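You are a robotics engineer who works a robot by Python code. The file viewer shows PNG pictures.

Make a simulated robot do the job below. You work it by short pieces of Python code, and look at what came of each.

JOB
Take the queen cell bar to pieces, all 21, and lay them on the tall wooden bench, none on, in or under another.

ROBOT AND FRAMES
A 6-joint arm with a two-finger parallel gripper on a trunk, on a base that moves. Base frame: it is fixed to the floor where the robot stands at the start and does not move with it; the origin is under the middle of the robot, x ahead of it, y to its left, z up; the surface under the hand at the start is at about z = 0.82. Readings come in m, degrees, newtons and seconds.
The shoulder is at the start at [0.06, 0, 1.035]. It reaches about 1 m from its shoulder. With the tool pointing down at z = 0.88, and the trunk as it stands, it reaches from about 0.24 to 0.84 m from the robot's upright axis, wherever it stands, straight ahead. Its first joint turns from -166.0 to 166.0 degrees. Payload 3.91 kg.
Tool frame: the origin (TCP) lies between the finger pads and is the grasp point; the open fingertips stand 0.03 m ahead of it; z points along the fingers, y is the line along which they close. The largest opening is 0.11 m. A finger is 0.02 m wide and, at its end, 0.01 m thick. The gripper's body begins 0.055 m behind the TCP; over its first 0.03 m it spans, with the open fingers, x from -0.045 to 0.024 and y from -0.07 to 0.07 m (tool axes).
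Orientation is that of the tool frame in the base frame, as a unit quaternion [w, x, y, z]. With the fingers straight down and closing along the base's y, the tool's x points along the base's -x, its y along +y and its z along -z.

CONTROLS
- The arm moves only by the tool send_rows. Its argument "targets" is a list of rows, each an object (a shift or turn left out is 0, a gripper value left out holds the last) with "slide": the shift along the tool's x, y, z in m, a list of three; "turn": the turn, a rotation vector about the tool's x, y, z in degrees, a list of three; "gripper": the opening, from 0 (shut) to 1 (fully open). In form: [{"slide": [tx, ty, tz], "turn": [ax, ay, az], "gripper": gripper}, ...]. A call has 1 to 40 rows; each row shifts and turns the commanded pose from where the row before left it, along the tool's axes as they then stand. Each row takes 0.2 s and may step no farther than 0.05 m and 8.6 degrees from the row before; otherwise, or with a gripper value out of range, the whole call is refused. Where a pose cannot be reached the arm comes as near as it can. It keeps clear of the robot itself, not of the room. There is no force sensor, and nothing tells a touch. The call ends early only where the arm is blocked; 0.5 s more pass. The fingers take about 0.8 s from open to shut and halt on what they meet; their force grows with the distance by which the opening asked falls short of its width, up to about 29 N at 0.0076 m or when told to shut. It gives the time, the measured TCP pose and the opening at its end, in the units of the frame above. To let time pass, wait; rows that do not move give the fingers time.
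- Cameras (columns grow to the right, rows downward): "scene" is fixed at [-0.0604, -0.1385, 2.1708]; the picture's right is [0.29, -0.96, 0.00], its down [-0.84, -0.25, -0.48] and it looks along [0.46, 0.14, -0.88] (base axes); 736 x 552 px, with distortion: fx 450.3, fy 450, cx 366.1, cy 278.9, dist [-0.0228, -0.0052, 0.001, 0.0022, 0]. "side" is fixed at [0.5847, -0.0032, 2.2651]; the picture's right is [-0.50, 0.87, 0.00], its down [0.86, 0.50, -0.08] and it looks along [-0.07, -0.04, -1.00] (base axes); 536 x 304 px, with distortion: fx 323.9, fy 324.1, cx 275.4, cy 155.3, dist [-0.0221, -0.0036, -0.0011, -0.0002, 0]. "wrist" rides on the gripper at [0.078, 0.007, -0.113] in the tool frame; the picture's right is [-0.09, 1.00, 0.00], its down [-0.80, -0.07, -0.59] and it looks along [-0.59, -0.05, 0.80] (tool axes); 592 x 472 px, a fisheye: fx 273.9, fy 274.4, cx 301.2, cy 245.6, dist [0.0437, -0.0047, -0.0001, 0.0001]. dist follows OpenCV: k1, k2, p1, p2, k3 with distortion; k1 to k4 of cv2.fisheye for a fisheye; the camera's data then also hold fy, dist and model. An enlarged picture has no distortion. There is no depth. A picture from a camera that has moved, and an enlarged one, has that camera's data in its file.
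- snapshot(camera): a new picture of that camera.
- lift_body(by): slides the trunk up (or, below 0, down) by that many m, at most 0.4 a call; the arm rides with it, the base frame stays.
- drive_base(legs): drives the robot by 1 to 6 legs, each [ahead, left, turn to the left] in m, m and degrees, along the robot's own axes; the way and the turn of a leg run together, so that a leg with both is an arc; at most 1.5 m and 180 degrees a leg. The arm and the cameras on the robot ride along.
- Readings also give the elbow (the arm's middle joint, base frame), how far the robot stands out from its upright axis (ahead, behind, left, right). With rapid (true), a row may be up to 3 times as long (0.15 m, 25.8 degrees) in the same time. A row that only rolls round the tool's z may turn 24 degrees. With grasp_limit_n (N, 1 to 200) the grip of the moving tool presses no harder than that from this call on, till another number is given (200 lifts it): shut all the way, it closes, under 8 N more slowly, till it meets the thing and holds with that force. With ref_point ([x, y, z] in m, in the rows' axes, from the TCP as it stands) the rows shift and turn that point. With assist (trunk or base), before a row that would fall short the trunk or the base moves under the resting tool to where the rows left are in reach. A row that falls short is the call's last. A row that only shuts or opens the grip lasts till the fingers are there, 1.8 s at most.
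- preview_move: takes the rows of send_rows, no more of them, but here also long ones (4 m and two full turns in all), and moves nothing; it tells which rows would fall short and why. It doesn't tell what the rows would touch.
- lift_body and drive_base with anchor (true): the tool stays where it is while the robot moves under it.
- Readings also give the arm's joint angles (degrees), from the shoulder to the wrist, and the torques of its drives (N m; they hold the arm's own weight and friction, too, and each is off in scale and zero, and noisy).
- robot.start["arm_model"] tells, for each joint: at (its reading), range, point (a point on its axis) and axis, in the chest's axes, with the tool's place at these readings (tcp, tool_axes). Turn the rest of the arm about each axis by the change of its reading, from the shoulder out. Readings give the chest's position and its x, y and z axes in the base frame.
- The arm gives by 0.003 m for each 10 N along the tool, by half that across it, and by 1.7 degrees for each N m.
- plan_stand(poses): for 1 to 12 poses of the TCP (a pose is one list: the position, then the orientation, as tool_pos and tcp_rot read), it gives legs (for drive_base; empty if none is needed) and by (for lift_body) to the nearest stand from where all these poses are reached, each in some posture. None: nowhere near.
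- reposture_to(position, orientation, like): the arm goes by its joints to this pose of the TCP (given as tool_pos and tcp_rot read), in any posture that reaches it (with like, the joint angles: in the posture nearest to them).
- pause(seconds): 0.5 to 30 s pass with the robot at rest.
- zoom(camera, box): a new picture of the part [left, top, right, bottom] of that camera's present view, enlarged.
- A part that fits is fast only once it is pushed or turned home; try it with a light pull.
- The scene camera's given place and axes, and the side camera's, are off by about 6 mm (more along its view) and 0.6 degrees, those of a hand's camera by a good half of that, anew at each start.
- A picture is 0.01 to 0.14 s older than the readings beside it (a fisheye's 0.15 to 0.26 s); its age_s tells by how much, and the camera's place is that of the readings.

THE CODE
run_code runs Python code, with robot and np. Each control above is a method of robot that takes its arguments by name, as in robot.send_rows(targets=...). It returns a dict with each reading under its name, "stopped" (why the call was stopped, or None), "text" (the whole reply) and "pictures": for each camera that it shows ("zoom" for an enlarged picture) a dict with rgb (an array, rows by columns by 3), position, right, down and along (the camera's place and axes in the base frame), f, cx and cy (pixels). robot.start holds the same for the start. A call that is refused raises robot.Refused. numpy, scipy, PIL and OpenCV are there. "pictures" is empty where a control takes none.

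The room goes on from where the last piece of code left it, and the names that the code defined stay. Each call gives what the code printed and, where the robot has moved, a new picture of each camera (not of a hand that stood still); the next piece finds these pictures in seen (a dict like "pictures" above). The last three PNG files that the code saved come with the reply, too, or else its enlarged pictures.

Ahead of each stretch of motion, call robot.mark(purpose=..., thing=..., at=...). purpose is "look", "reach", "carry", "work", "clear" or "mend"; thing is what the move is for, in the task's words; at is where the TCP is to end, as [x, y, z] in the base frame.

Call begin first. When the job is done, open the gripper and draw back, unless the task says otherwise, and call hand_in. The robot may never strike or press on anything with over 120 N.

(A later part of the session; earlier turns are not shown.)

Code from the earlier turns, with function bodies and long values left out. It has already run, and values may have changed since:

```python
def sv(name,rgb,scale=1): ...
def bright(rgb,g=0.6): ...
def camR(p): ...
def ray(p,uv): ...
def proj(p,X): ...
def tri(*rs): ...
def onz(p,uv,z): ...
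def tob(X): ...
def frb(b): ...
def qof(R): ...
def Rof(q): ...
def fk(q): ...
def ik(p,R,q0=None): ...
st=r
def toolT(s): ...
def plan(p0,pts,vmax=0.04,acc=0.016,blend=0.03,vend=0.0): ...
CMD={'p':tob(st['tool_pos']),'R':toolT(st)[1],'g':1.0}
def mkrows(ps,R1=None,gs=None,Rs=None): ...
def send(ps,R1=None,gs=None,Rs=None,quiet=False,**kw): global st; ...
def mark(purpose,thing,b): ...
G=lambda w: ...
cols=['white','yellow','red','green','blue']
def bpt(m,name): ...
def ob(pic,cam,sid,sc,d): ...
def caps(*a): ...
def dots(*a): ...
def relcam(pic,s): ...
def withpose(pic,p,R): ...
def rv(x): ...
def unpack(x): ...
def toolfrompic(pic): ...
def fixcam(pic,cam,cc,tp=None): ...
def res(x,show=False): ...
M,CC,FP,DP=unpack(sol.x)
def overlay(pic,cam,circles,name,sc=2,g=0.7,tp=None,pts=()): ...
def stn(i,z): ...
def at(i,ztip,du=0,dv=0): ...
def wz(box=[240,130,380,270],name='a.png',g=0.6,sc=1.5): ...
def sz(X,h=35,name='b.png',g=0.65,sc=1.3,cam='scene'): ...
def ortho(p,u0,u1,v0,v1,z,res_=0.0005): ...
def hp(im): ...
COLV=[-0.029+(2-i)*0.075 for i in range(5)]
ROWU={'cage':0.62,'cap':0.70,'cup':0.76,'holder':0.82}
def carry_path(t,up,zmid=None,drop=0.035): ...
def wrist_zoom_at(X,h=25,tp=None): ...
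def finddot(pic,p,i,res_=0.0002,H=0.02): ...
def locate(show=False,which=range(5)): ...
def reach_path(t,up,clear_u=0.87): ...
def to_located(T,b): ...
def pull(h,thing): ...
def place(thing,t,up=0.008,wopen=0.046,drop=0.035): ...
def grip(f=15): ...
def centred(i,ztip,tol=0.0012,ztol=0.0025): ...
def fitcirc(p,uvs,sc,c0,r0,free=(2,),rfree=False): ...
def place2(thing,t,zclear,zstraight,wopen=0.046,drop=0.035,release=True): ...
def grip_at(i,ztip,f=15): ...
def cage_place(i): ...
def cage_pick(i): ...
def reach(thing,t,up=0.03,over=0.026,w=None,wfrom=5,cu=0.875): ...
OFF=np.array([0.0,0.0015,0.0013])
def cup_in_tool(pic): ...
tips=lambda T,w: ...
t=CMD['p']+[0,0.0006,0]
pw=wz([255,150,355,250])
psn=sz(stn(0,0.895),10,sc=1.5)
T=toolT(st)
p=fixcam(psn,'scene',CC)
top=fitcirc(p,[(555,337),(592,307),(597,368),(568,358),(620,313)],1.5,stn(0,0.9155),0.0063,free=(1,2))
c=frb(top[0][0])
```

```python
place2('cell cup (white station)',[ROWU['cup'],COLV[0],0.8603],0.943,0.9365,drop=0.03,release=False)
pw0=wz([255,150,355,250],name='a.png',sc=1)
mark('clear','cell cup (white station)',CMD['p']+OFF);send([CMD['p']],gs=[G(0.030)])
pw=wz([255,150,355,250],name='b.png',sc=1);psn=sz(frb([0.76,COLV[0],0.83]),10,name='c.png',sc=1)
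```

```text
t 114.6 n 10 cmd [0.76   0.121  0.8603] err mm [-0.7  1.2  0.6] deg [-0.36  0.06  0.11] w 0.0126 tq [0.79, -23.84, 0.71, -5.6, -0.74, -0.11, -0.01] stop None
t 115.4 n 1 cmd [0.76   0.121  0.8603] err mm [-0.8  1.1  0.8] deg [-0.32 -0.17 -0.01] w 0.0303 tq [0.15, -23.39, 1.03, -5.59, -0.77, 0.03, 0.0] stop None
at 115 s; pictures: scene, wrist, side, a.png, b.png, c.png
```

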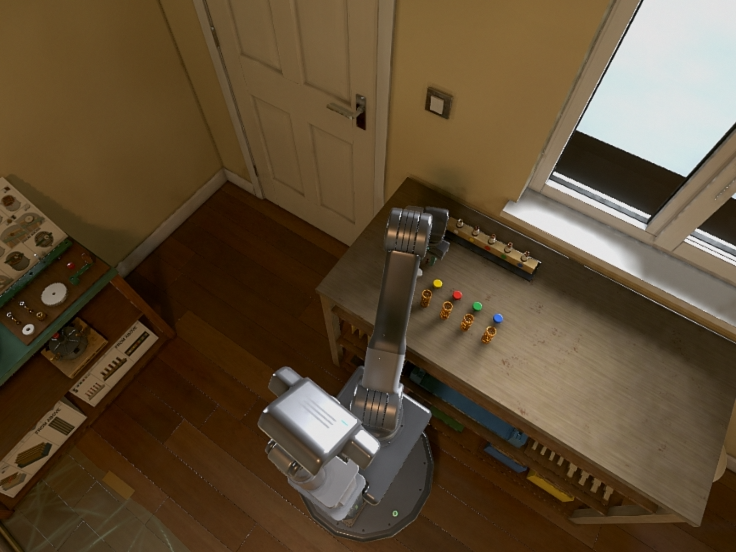

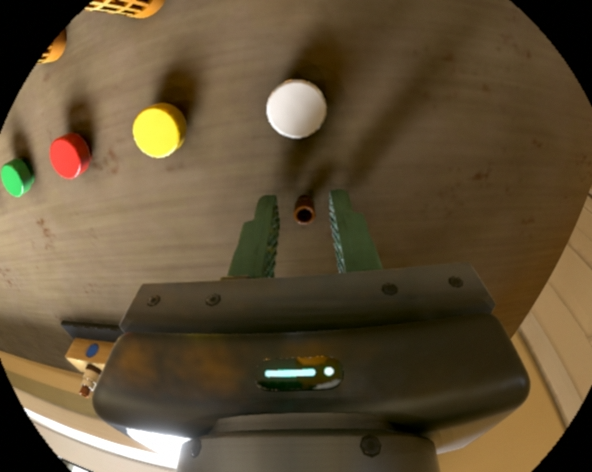

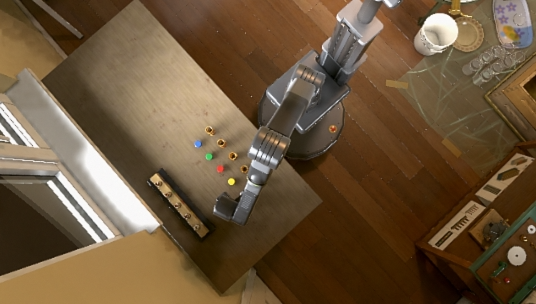

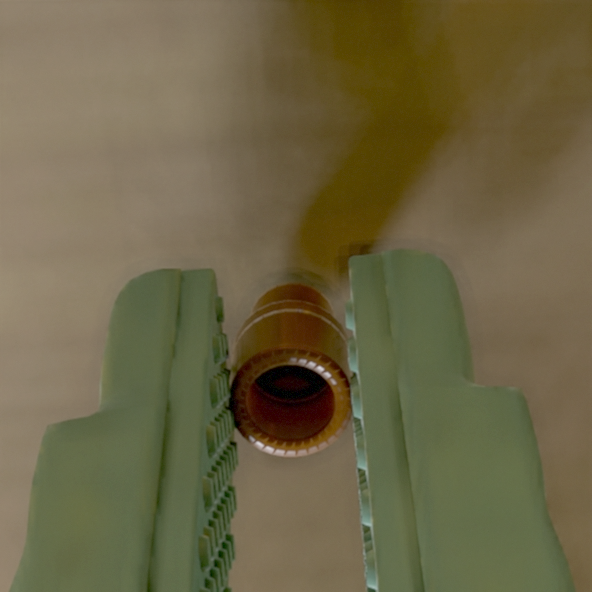

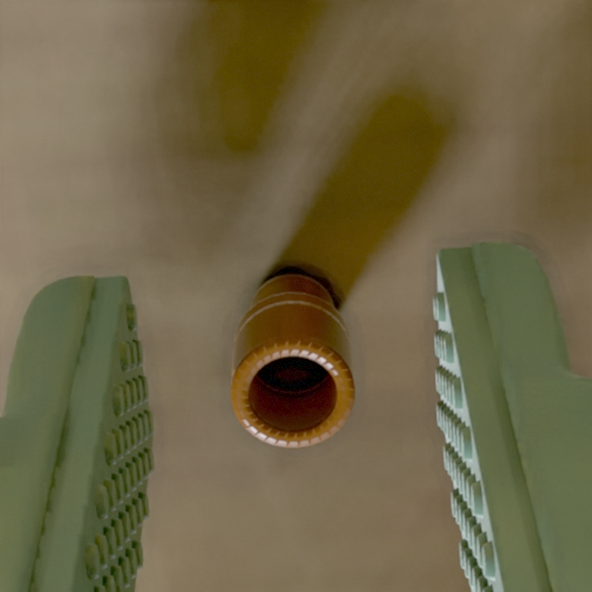

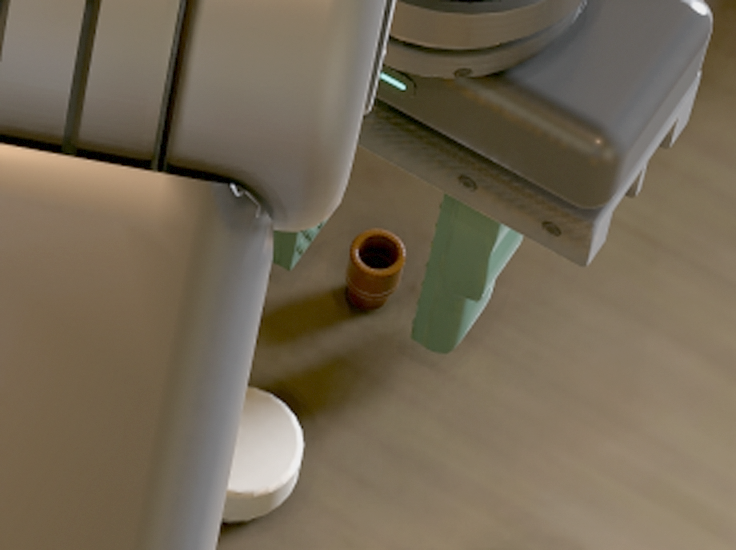

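```python
OFF=np.array([-0.0002,0.001,0.0013])
def cup_pick(i):
    nm=f'cell cup ({cols[i]} station)'
    reach(nm,at(i,0.8895),up=0.03,over=0.026)
    if grip_at(i,0.8900,f=12):
        if abs(st['grip_width']-0.0126)<0.0015: pull(0.018,nm)
        else: print('odd width')
    wz([255,150,355,250],sc=1);p=sz(stn(i,0.89),10,name='c.png',sc=0.9)
def cup_place(i):
    place2(f'cell cup ({cols[i]} station)',[ROWU['cup'],COLV[i],0.8593],0.943,0.9365,drop=0.03,wopen=0.030)
    wz([255,150,355,250],name='b.png',sc=0.8)
cup_pick(1)
```

```text
t 118.0 n 11 cmd [0.9352 0.0317 0.9182] err mm [-0.5  0.7  0.6] deg [-0.13  0.1   0.11] w 0.0303 tq [-0.07, -29.96, 1.03, -7.57, -0.97, -0.14, 0.03] stop None
located [0.9365 0.0322 0.9193] - read mm [ 1.8 -0.1  0.5] - cmd mm [1.3 0.6 1.1] tilt [-0.08  0.08  0.21] 5
off mm [ 1.5 -0.4 -0.7]
t 119.7 n 1 cmd [0.9352 0.0317 0.9182] err mm [0.  0.7 0.3] deg [-0.28  0.3  -0.01] w 0.0123 tq [-0.1, -30.11, 0.81, -8.12, -1.03, 0.03, 0.05] stop None
t 121.1 n 5 cmd [0.9352 0.0317 0.9362] err mm [0.5 0.9 2.5] deg [-0.28  0.3  -0.01] w 0.0123 tq [0.03, -29.39, 0.82, -8.16, -0.94, 0.03, 0.06] stop None
at 121 s; pictures: scene, wrist, side, a.png, c.png
```

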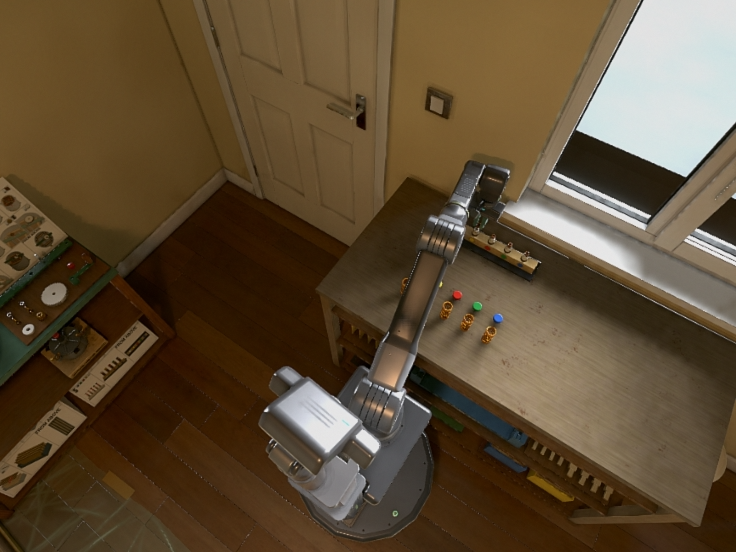

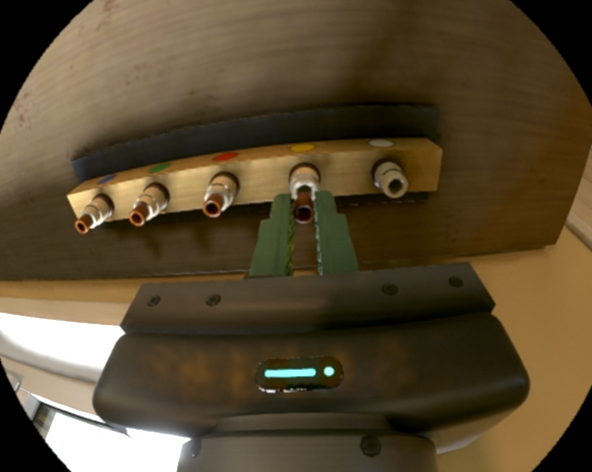

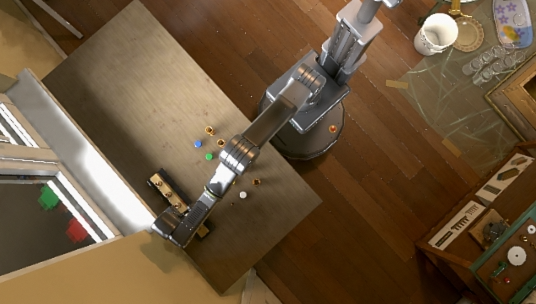

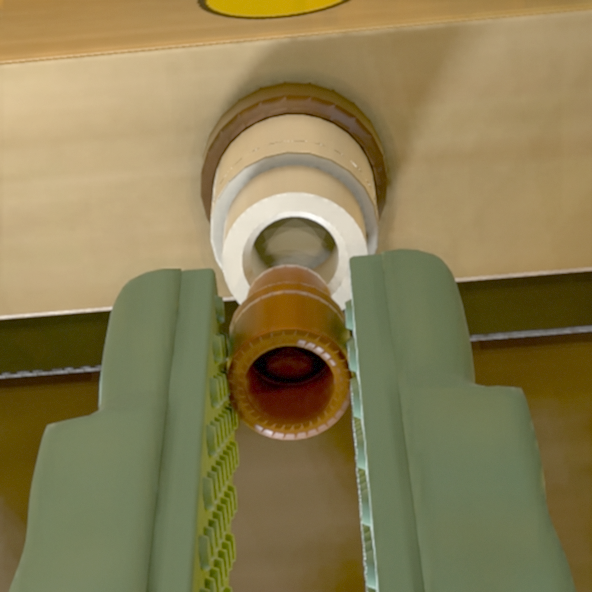

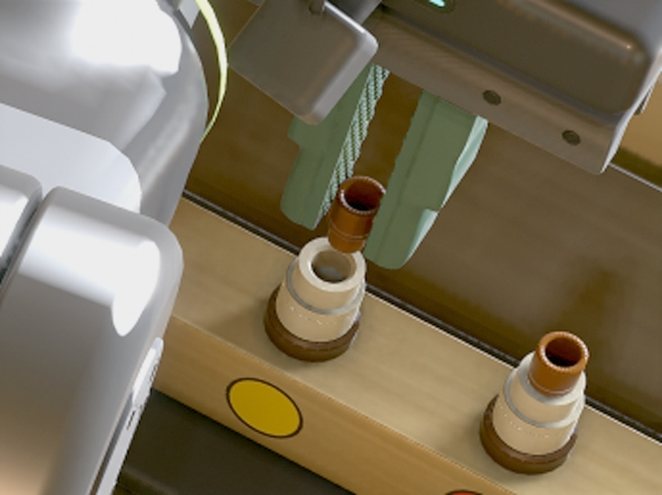

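```python
cup_place(1);cup_pick(2)
```

```text
t 123.6 n 10 cmd [0.76   0.046  0.8593] err mm [1.9 1.9 0.2] deg [-0.28  0.3  -0.01] w 0.0123 tq [0.48, -22.92, 0.75, -5.41, -0.74, 0.0, -0.02] stop None
t 124.7 n 1 cmd [0.76   0.046  0.8593] err mm [2.  1.6 0.5] deg [-0.02  0.11 -0.01] w 0.0305 tq [0.35, -22.84, 0.62, -5.26, -0.75, -0.09, -0.01] stop None
t 127.3 n 11 cmd [ 0.9354 -0.0302  0.9182] err mm [-1.2  0.2  0.1] deg [-0.02  0.11 -0.01] w 0.0305 tq [0.42, -29.07, 0.84, -7.69, -1.0, -0.09, 0.0] stop None
located [ 0.9345 -0.0294  0.9211] - read mm [0.3 0.6 2.8] - cmd mm [-0.9  0.8  2.9] tilt [-0.06  0.11  0.18] 5
off mm [-0.7 -0.2  1.1]
t 128.9 n 1 cmd [ 0.9354 -0.0302  0.9182] err mm [-0.3  0.   1.7] deg [-0.02  0.11 -0.01] w 0.0121 tq [1.13, -29.71, 0.97, -7.4, -1.03, -0.08, 0.0] stop None
t 130.4 n 5 cmd [ 0.9354 -0.0302  0.9362] err mm [ 1.3 -0.7  0.3] deg [-0.02  0.11 -0.01] w 0.012 tq [0.56, -29.24, 0.75, -7.93, -0.93, -0.08, -0.01] stop None
at 130 s; pictures: scene, wrist, side, b.png, a.png, c.png
```

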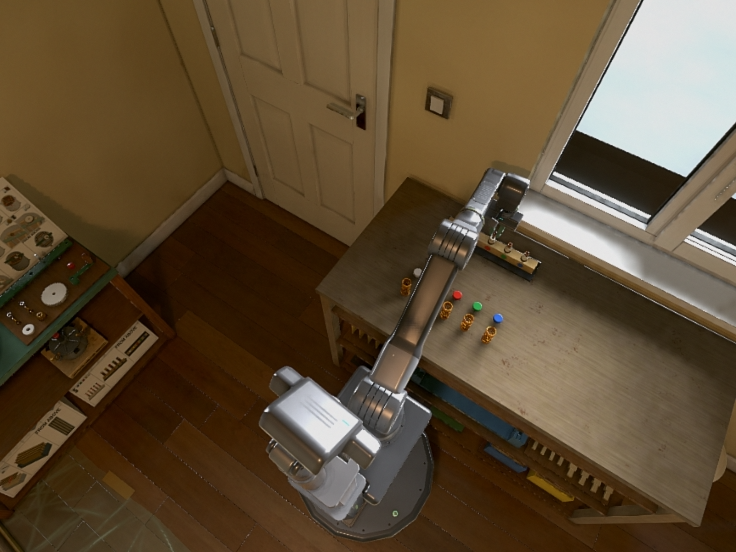

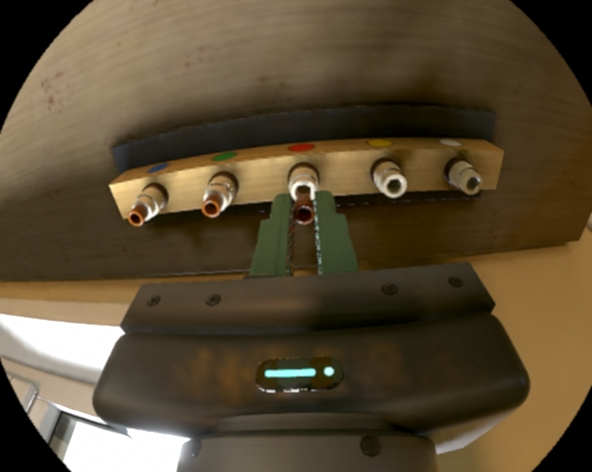

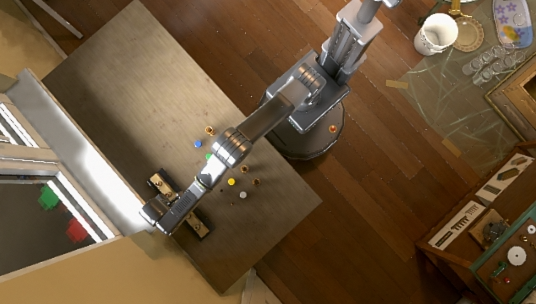

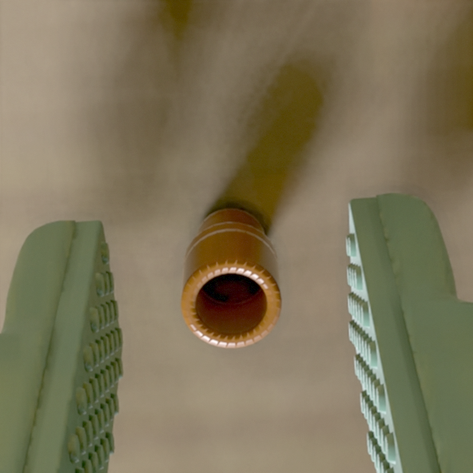

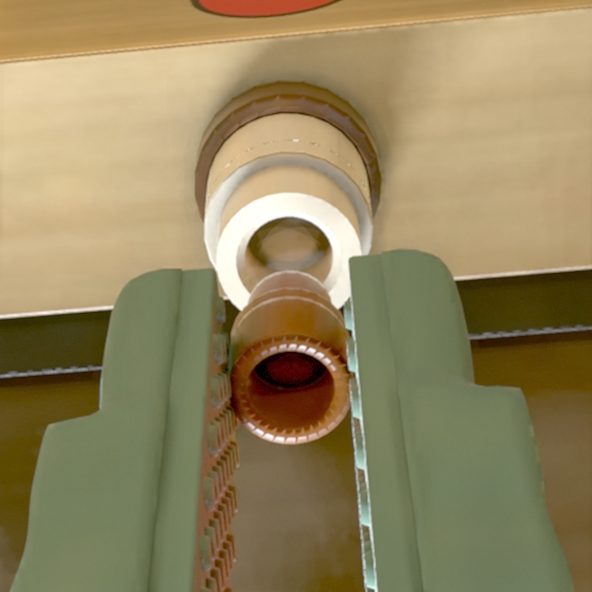

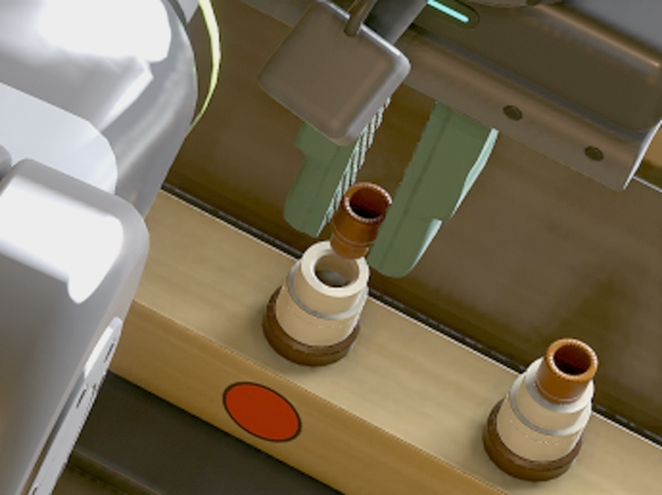

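```python
cup_place(2);cup_pick(3)
```

```text
t 132.6 n 10 cmd [ 0.76   -0.029   0.8593] err mm [-1.4  0.8  1.5] deg [0.11 0.02 0.11] w 0.0113 tq [0.44, -22.63, 0.87, -5.49, -0.74, 0.01, 0.0] stop None
t 133.4 n 1 cmd [ 0.76   -0.029   0.8593] err mm [-1.3  0.3  1.8] deg [0.1  0.13 0.11] w 0.0303 tq [0.31, -22.47, 0.92, -5.17, -0.75, -0.05, 0.03] stop None
t 136.7 n 11 cmd [ 0.9357 -0.092   0.9182] err mm [-0.2  2.   1.3] deg [0.1  0.13 0.11] w 0.0303 tq [1.02, -29.5, 0.87, -8.32, -0.95, 0.03, -0.01] stop None
located [ 0.9356 -0.0903  0.9198] - read mm [ 0.1 -0.2  0.3] - cmd mm [-0.1  1.8  1.6] tilt [0.06 0.13 0.19] 5
off mm [ 0.1  0.8 -0.2]
t 138.3 n 1 cmd [ 0.9357 -0.092   0.9182] err mm [-0.3  2.3  1.5] deg [0.06 0.36 0.11] w 0.0122 tq [1.08, -27.67, 0.95, -7.4, -1.03, -0.13, 0.0] stop None
t 139.6 n 5 cmd [ 0.9357 -0.092   0.9362] err mm [-0.7  1.8  0.9] deg [0.06 0.36 0.11] w 0.0121 tq [-0.05, -28.79, 0.66, -8.37, -0.97, 0.07, 0.08] stop None
at 140 s; pictures: scene, wrist, side, b.png, a.png, c.png
```

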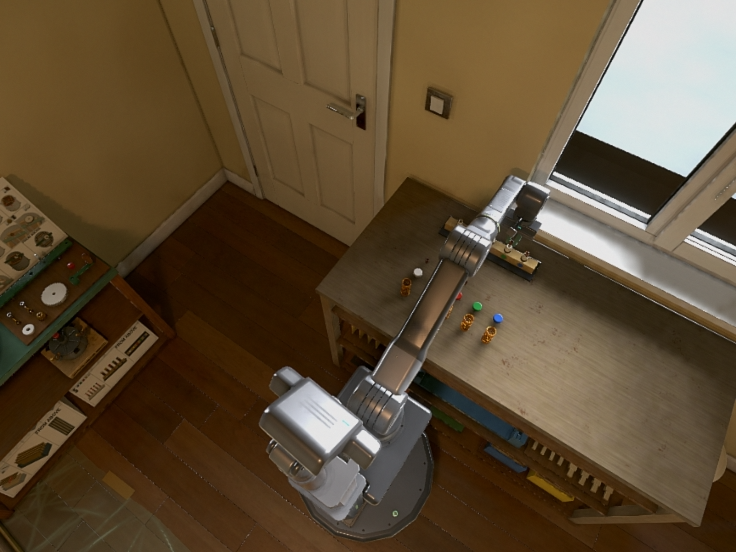

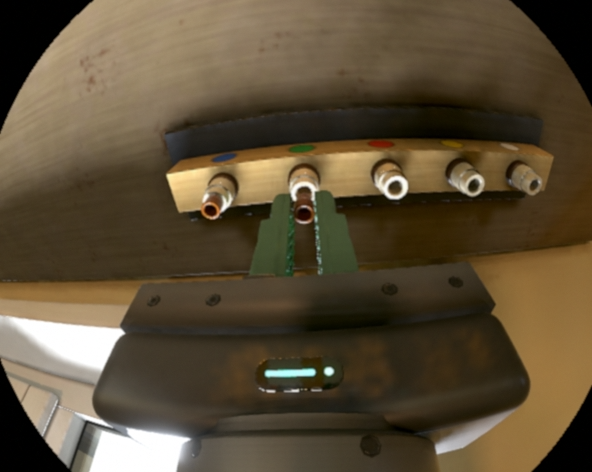

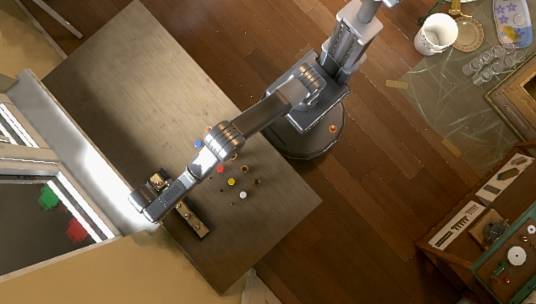

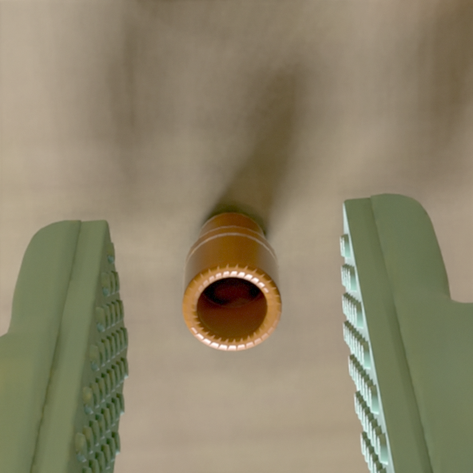

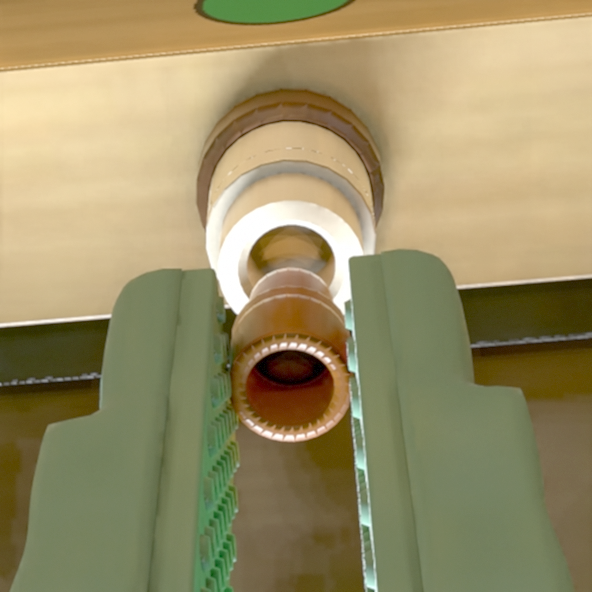

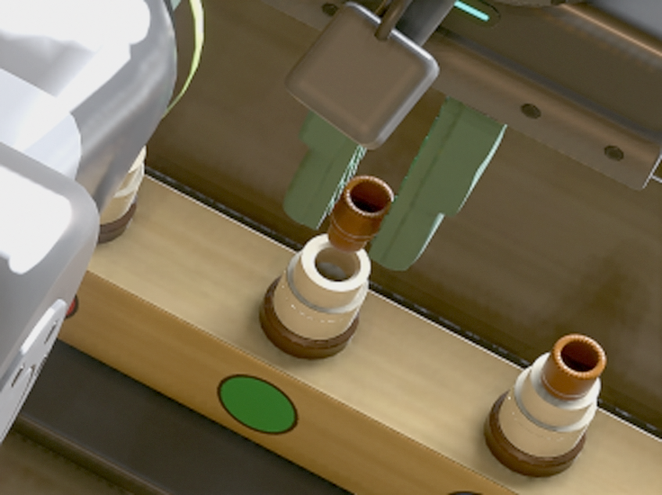

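```python
cup_place(3);cup_pick(4)
```

```text
t 141.9 n 10 cmd [ 0.76   -0.104   0.8593] err mm [-0.9  1.9  0.4] deg [0.06 0.36 0.11] w 0.0121 tq [0.66, -21.96, 0.8, -5.33, -0.74, -0.03, -0.01] stop None
t 142.4 n 1 cmd [ 0.76   -0.104   0.8593] err mm [-1.3  1.6  1.2] deg [0.06 0.36 0.11] w 0.0301 tq [0.21, -22.76, 0.58, -4.78, -0.76, -0.04, -0.04] stop None
t 144.9 n 11 cmd [ 0.936  -0.1539  0.9182] err mm [0.6 0.6 0.8] deg [-0.11 -0.02  0.11] w 0.0301 tq [0.73, -30.34, 0.81, -8.01, -0.98, -0.15, 0.0] stop None
located [ 0.9366 -0.1522  0.9213] - read mm [0.  1.  2.3] - cmd mm [0.6 1.6 3.1] tilt [-0.07 -0.01  0.18] 5
off mm [0.8 0.6 1.3]
t 146.5 n 1 cmd [ 0.936  -0.1539  0.9182] err mm [0.2 0.9 1.3] deg [-0.05  0.34  0.11] w 0.0121 tq [0.09, -30.29, 1.0, -7.84, -0.86, -0.07, 0.03] stop None
t 147.8 n 5 cmd [ 0.936  -0.1539  0.9362] err mm [-0.8  1.9  2. ] deg [-0.04  0.23  0.11] w 0.0121 tq [0.45, -29.5, 0.75, -7.99, -1.0, 0.05, 0.09] stop None
at 148 s; pictures: scene, wrist, side, b.png, a.png, c.png
```

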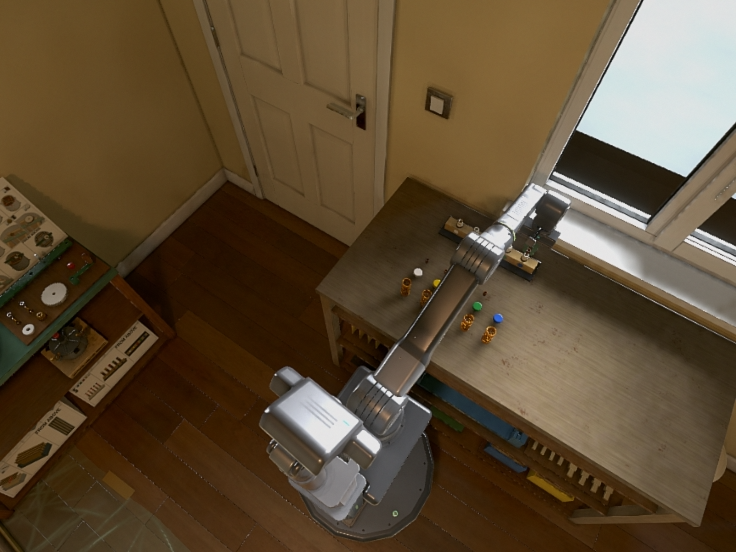

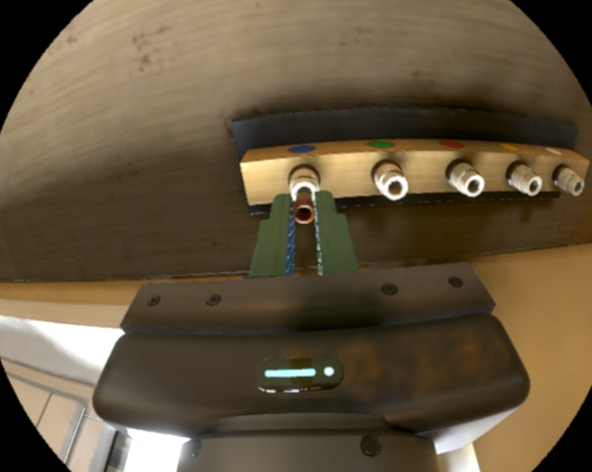

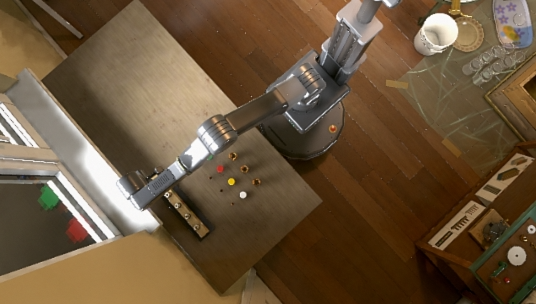

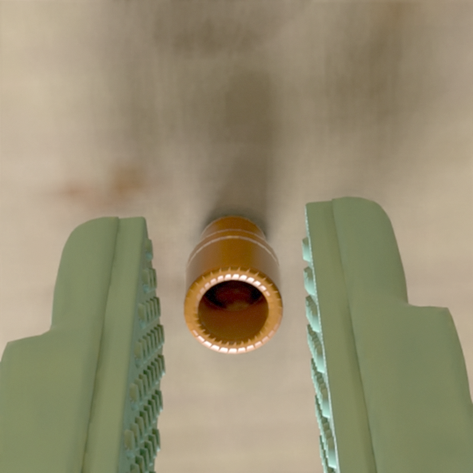

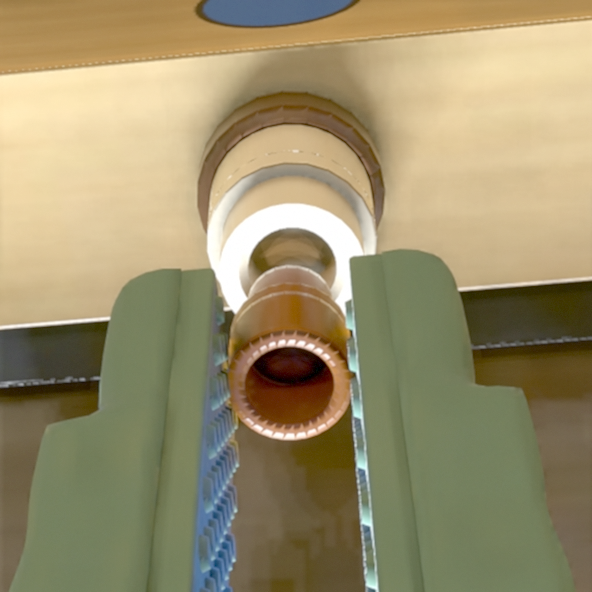

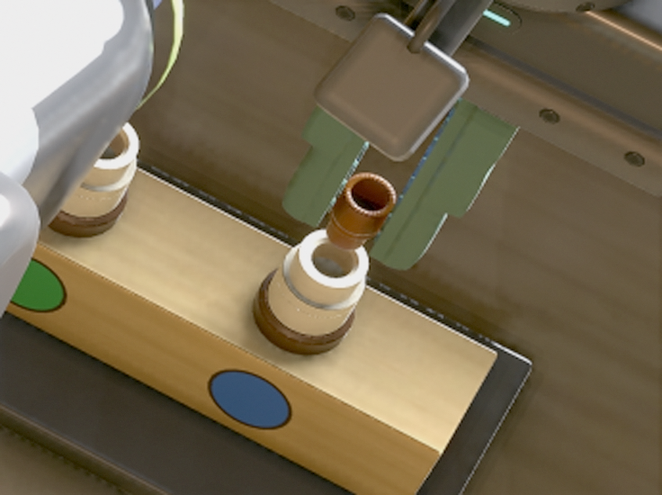

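```python
cup_place(4)
def holder_pick(i,h=0.018):
    nm=f'cup holder ({cols[i]} station)'
    reach(nm,at(i,0.8695),up=0.03,over=0.034,w=0.038,wfrom=3)
    if grip_at(i,0.8700,f=15):
        if abs(st['grip_width']-0.0196)<0.0016: pull(h,nm)
        else: print('odd width')
    return wz([255,150,355,250],sc=1.5),sz(stn(i,0.88),10,name='c.png',sc=1.5)
OFF=np.array([0,0.0013,0.0013])
pw,psn=holder_pick(4,0.012)
```

```text
t 150.2 n 10 cmd [ 0.76   -0.179   0.8593] err mm [-0.1  0.4  1.9] deg [-0.05  0.34  0.11] w 0.0121 tq [0.38, -24.07, 0.87, -5.24, -0.73, -0.15, 0.09] stop None
t 151.0 n 1 cmd [ 0.76   -0.179   0.8593] err mm [0.1 0.9 2.2] deg [-0.05  0.34  0.11] w 0.0304 tq [0.13, -23.59, 0.74, -5.41, -0.74, -0.07, 0.0] stop None
t 153.5 n 11 cmd [ 0.9358 -0.1542  0.8982] err mm [1.  0.9 2. ] deg [0.06 0.36 0.11] w 0.0382 tq [0.24, -30.56, 0.86, -7.87, -0.99, -0.11, -0.02] stop None
located [ 0.9377 -0.1536  0.9026] - read mm [ 0.9 -0.4  2.4] - cmd mm [1.9 0.5 4.4] tilt [0.   0.35 0.15] 4
off mm [ 1.9 -0.8  2.6]
t 154.9 n 1 cmd [ 0.9358 -0.1542  0.8982] err mm [2.  1.6 2. ] deg [-0.13  0.1  -0.01] w 0.0196 tq [1.9, -29.65, 0.72, -8.13, -1.45, -0.2, 0.02] stop None
t 156.2 n 5 cmd [ 0.9358 -0.1542  0.9102] err mm [ 1.9 -0.2  1.4] deg [-0.24  0.08 -0.01] w 0.0196 tq [0.25, -29.61, 0.82, -7.98, -0.86, 0.03, -0.01] stop None
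at 156 s; pictures: scene, wrist, side, b.png, a.png, c.png
```

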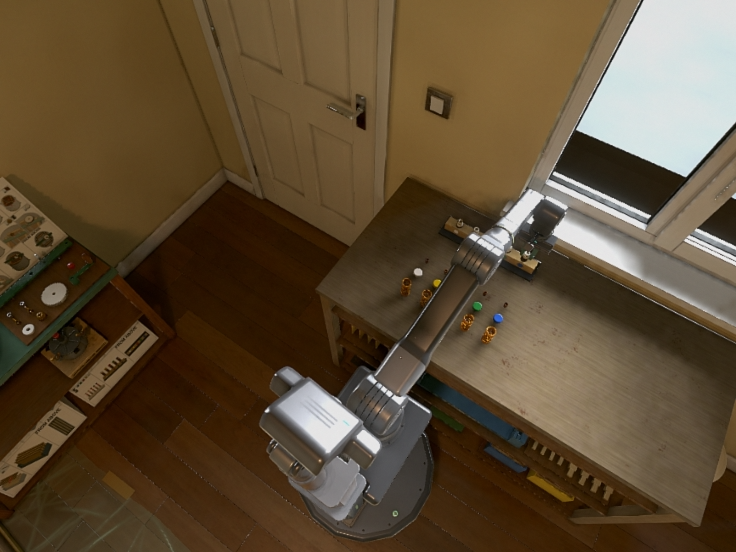

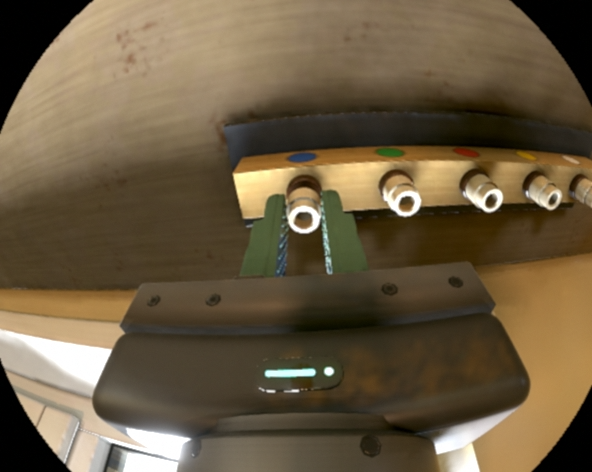

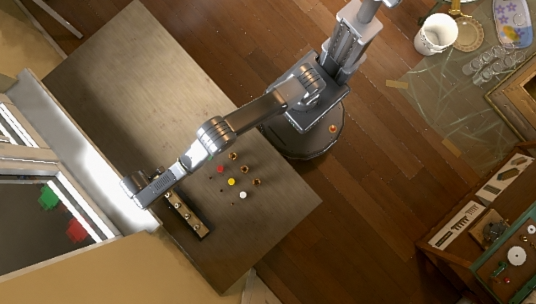

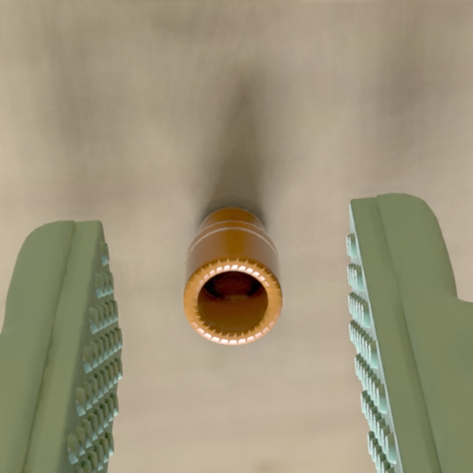

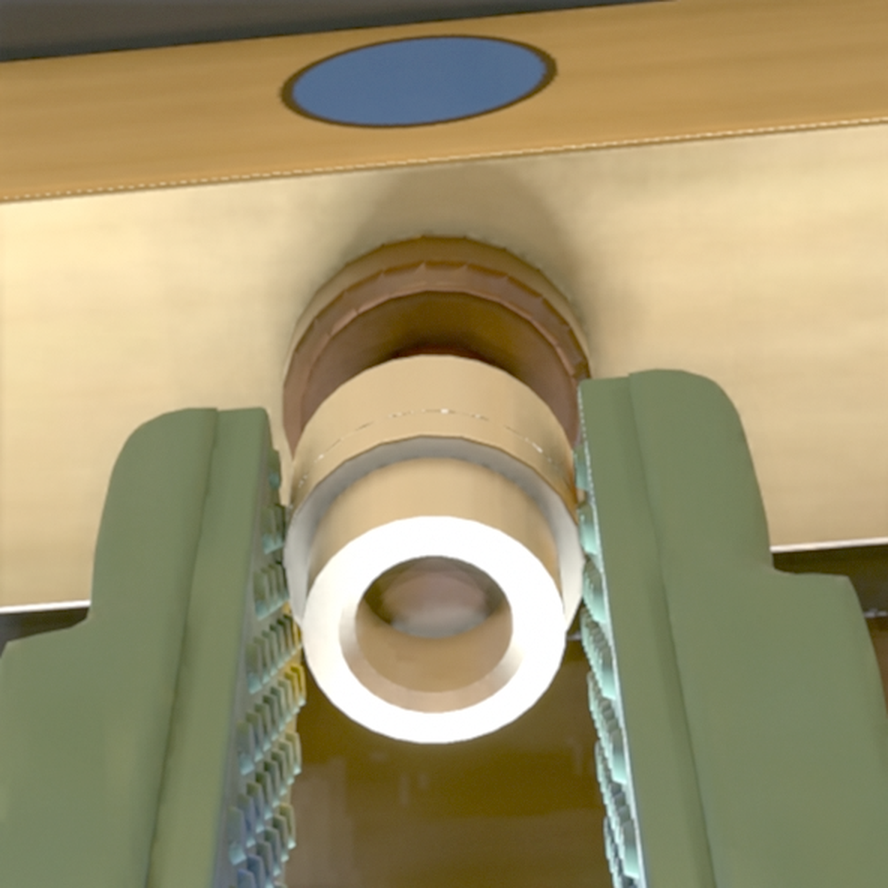

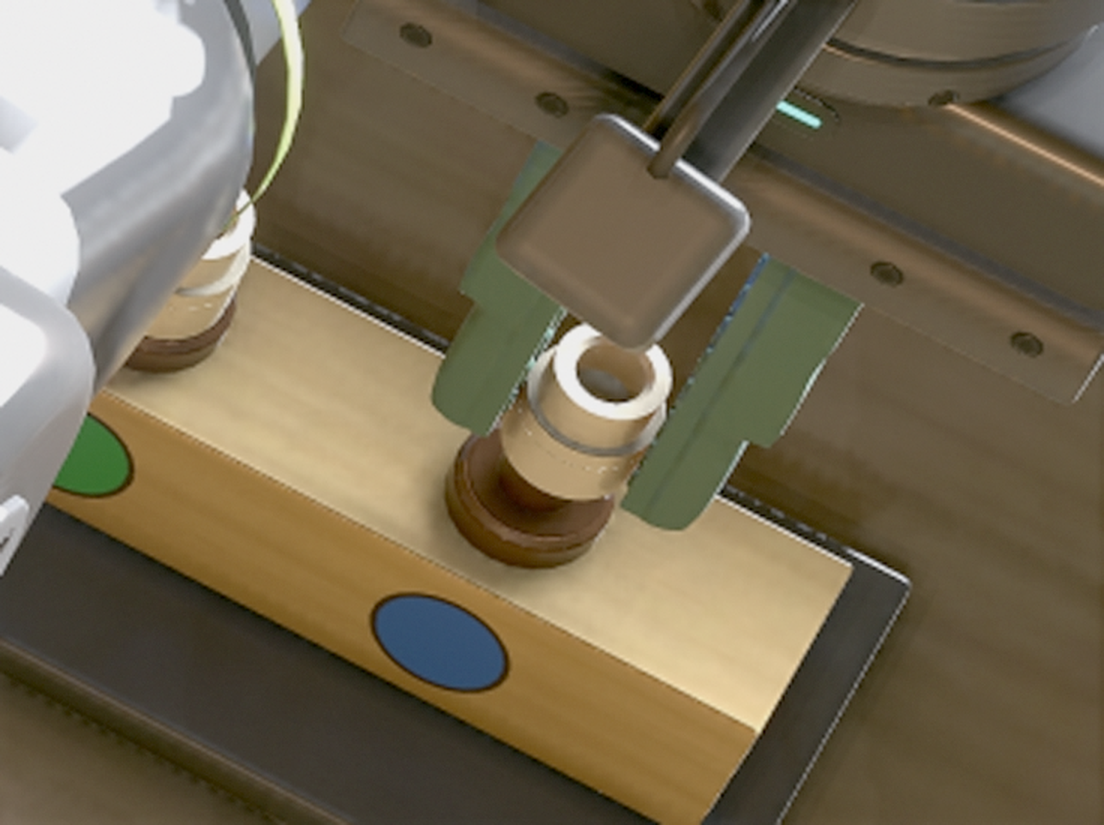

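```python
def holder_place(i):
    place2(f'cup holder ({cols[i]} station)',[ROWU['holder'],COLV[i],0.8523],0.925,0.917,drop=0.035,wopen=0.038)
    wz([255,150,355,250],name='b.png',sc=0.8)
holder_place(4)
p=sz(stn(4,0.86),10,name='a.png',sc=1.5);p=sz(stn(4,0.86),12,name='c.png',sc=2,cam='side')
```

```text
t 158.3 n 9 cmd [ 0.82   -0.179   0.8523] err mm [-1.1 -0.3  2.5] deg [-0.24  0.08 -0.01] w 0.0196 tq [0.15, -26.31, 0.86, -6.44, -0.78, -0.12, 0.04] stop None
t 158.9 n 1 cmd [ 0.82   -0.179   0.8523] err mm [-0.7  0.3  2.6] deg [-0.13  0.1  -0.01] w 0.038 tq [0.47, -25.76, 0.89, -6.24, -0.84, 0.01, -0.01] stop None
at 159 s; pictures: scene, wrist, side, b.png, a.png, c.png
```

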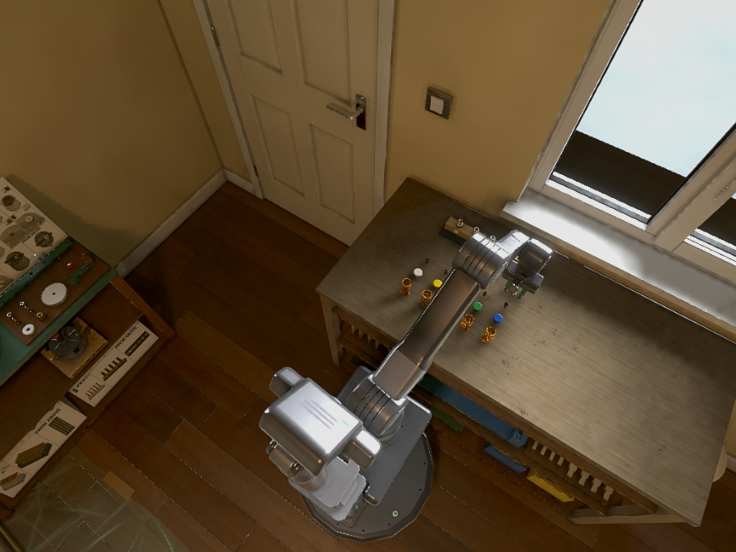

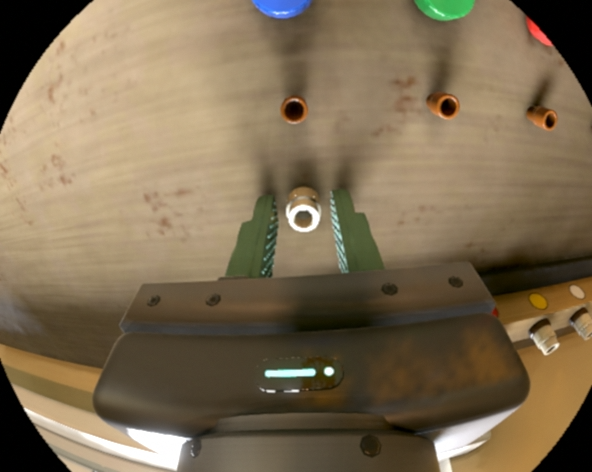

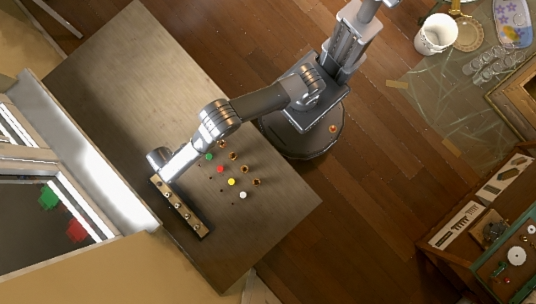

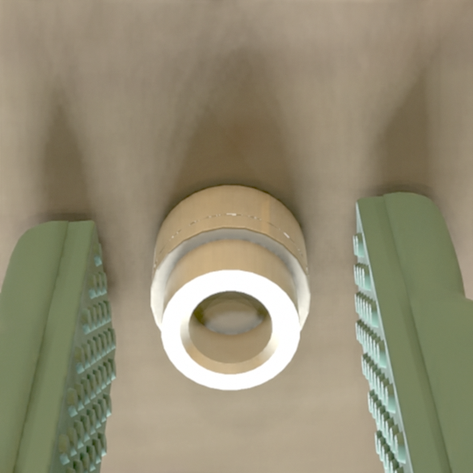

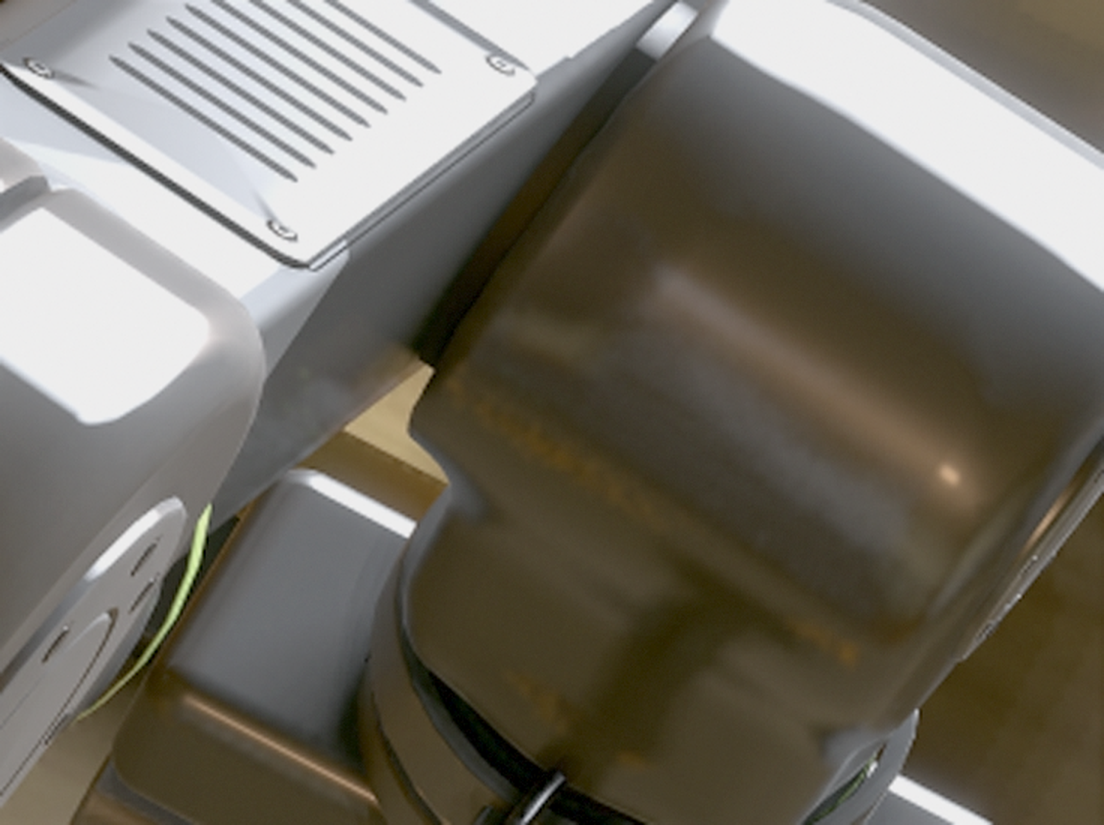

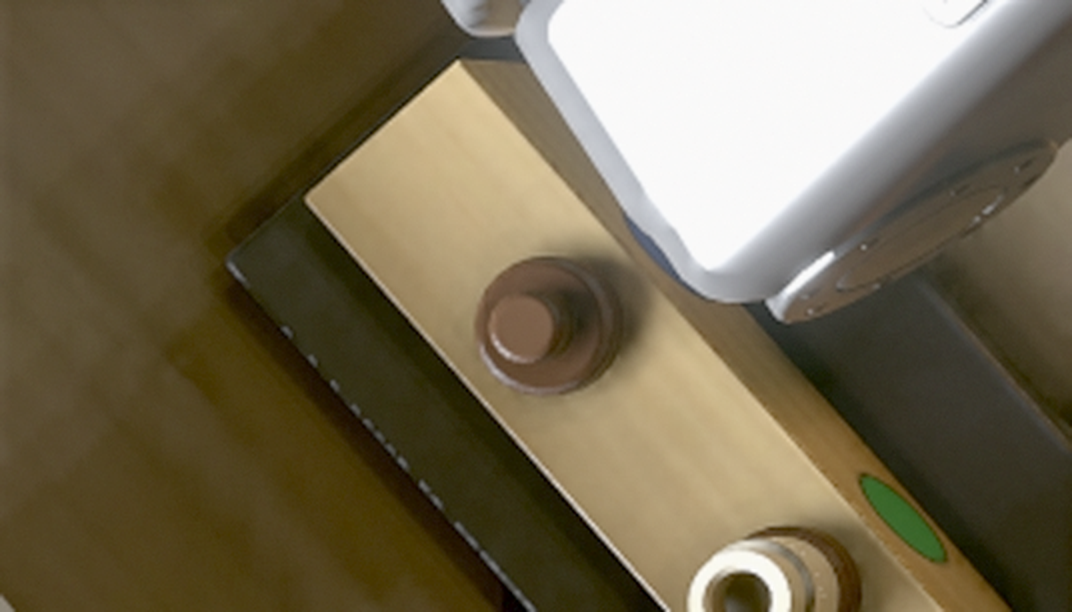

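```python
def holder_pick(i,h=0.018):
    nm=f'cup holder ({cols[i]} station)'
    reach(nm,at(i,0.8695),up=0.04,over=0.034)
    if grip_at(i,0.8712,f=15):
        if abs(st['grip_width']-0.0196)<0.0016: pull(h,nm)
        else: print('odd width')
    return wz([255,150,355,250],sc=1),sz(stn(i,0.88),10,name='c.png',sc=0.9)
OFF=np.array([0.0005,0.001,0.0016])
pw,psn=holder_pick(3)
```

```text
t 161.5 n 11 cmd [ 0.935  -0.092   0.8979] err mm [0.6 2.2 1.2] deg [-0.26  0.19 -0.01] w 0.038 tq [0.46, -29.34, 0.87, -8.26, -0.92, -0.06, -0.03] stop None
located [ 0.9354 -0.0896  0.8999] - read mm [-0.3  0.2  0.8] - cmd mm [0.3 2.4 2. ] tilt [-0.21  0.2   0.17] 5
off mm [-0.2  1.4 -1.3]
t 162.9 n 1 cmd [ 0.935  -0.092   0.8979] err mm [-0.6  0.8  0.7] deg [-0.18  0.44 -0.01] w 0.0197 tq [-1.46, -29.96, 0.63, -8.53, -0.71, -0.22, 0.01] stop None
t 164.4 n 5 cmd [ 0.935  -0.092   0.9159] err mm [0.7 1.5 1.3] deg [-0.05  0.34  0.11] w 0.0196 tq [-0.67, -29.27, 1.21, -8.25, -0.97, 0.02, 0.07] stop None
at 164 s; pictures: scene, wrist, side, a.png, c.png
```

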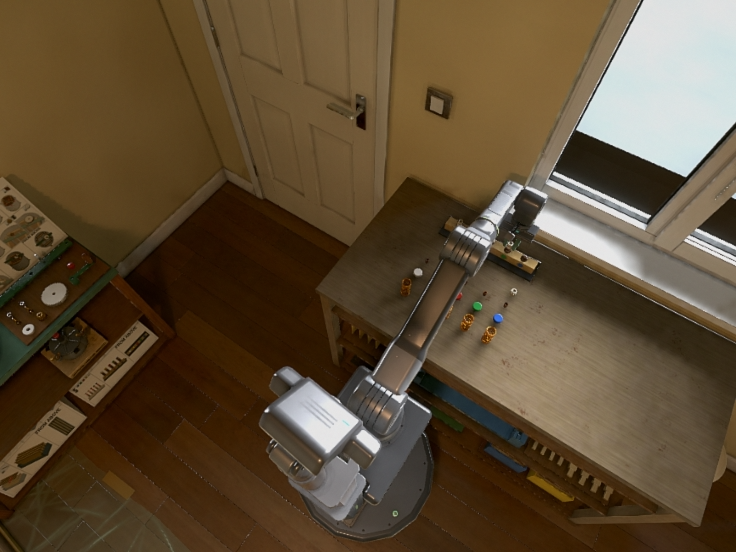

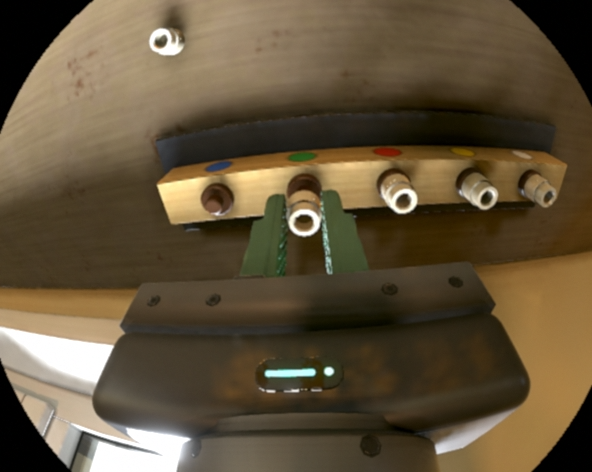

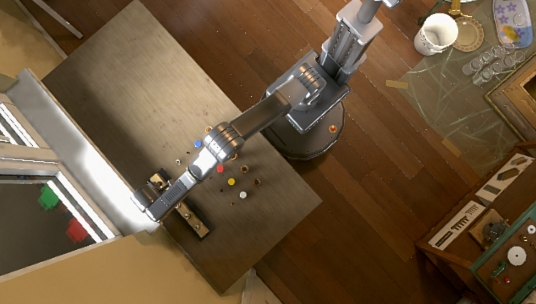

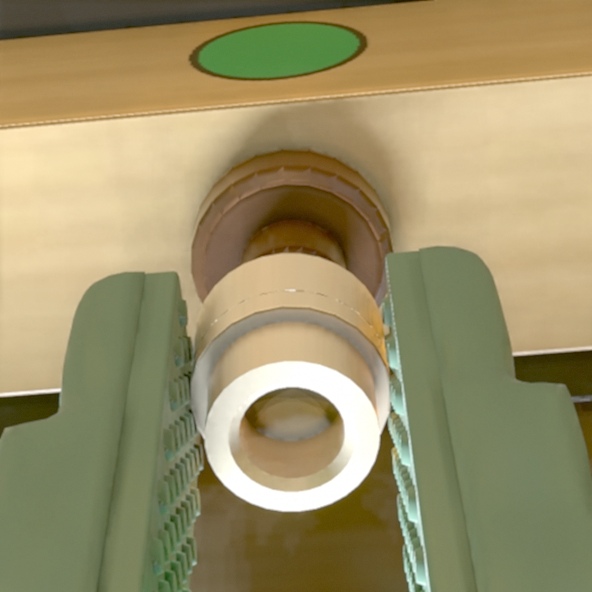

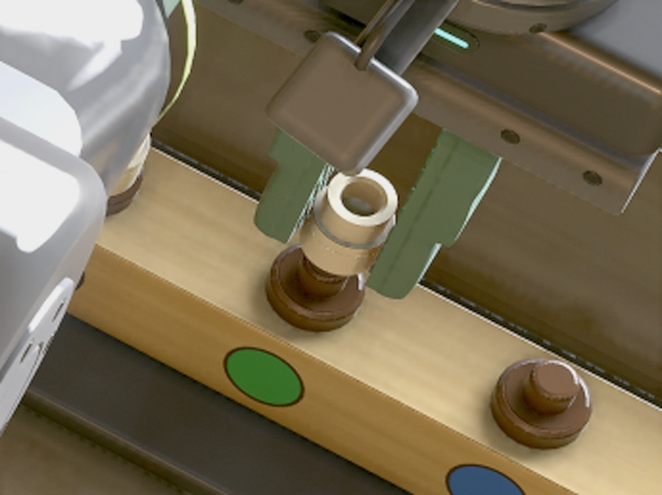

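```python
def holder_place(i):
    place2(f'cup holder ({cols[i]} station)',[ROWU['holder'],COLV[i],0.8517],0.925,0.917,drop=0.035,wopen=0.038)
    wz([255,150,355,250],name='b.png',sc=0.8)
OFF=np.array([0.0003,0.0013,0.0015])
holder_place(3);pw,psn=holder_pick(2)
```

```text
t 166.5 n 9 cmd [ 0.82   -0.104   0.8517] err mm [-0.2  0.7  1.4] deg [-0.15  0.21  0.11] w 0.0196 tq [0.14, -25.12, 0.67, -5.61, -0.83, -0.12, 0.05] stop None
t 167.3 n 1 cmd [ 0.82   -0.104   0.8517] err mm [-0.8  0.9  1.6] deg [-0.15  0.21  0.11] w 0.0379 tq [0.32, -25.48, 0.82, -6.13, -0.82, -0.06, 0.02] stop None
t 170.0 n 11 cmd [ 0.9349 -0.0305  0.898 ] err mm [-0.8  0.4  0.8] deg [-0.15  0.21  0.11] w 0.0379 tq [-0.09, -29.74, 1.12, -7.6, -0.95, -0.14, 0.06] stop None
located [ 0.9353 -0.0298  0.8991] - read mm [1.2 0.3 0.3] - cmd mm [0.3 0.7 1.1] tilt [-0.1   0.2   0.19] 5
off mm [ 0.  -0.6 -2.1]
t 171.5 n 1 cmd [ 0.9349 -0.0305  0.898 ] err mm [-0.9  0.7  1.1] deg [0.08 0.24 0.11] w 0.0196 tq [1.38, -29.59, 1.22, -8.23, -1.33, -0.08, 0.04] stop None
t 172.9 n 5 cmd [ 0.9349 -0.0305  0.916 ] err mm [-0.6  2.1  1.5] deg [-0.04  0.23  0.11] w 0.0196 tq [0.58, -28.86, 0.77, -7.76, -0.91, 0.0, 0.02] stop None
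at 173 s; pictures: scene, wrist, side, b.png, a.png, c.png
```

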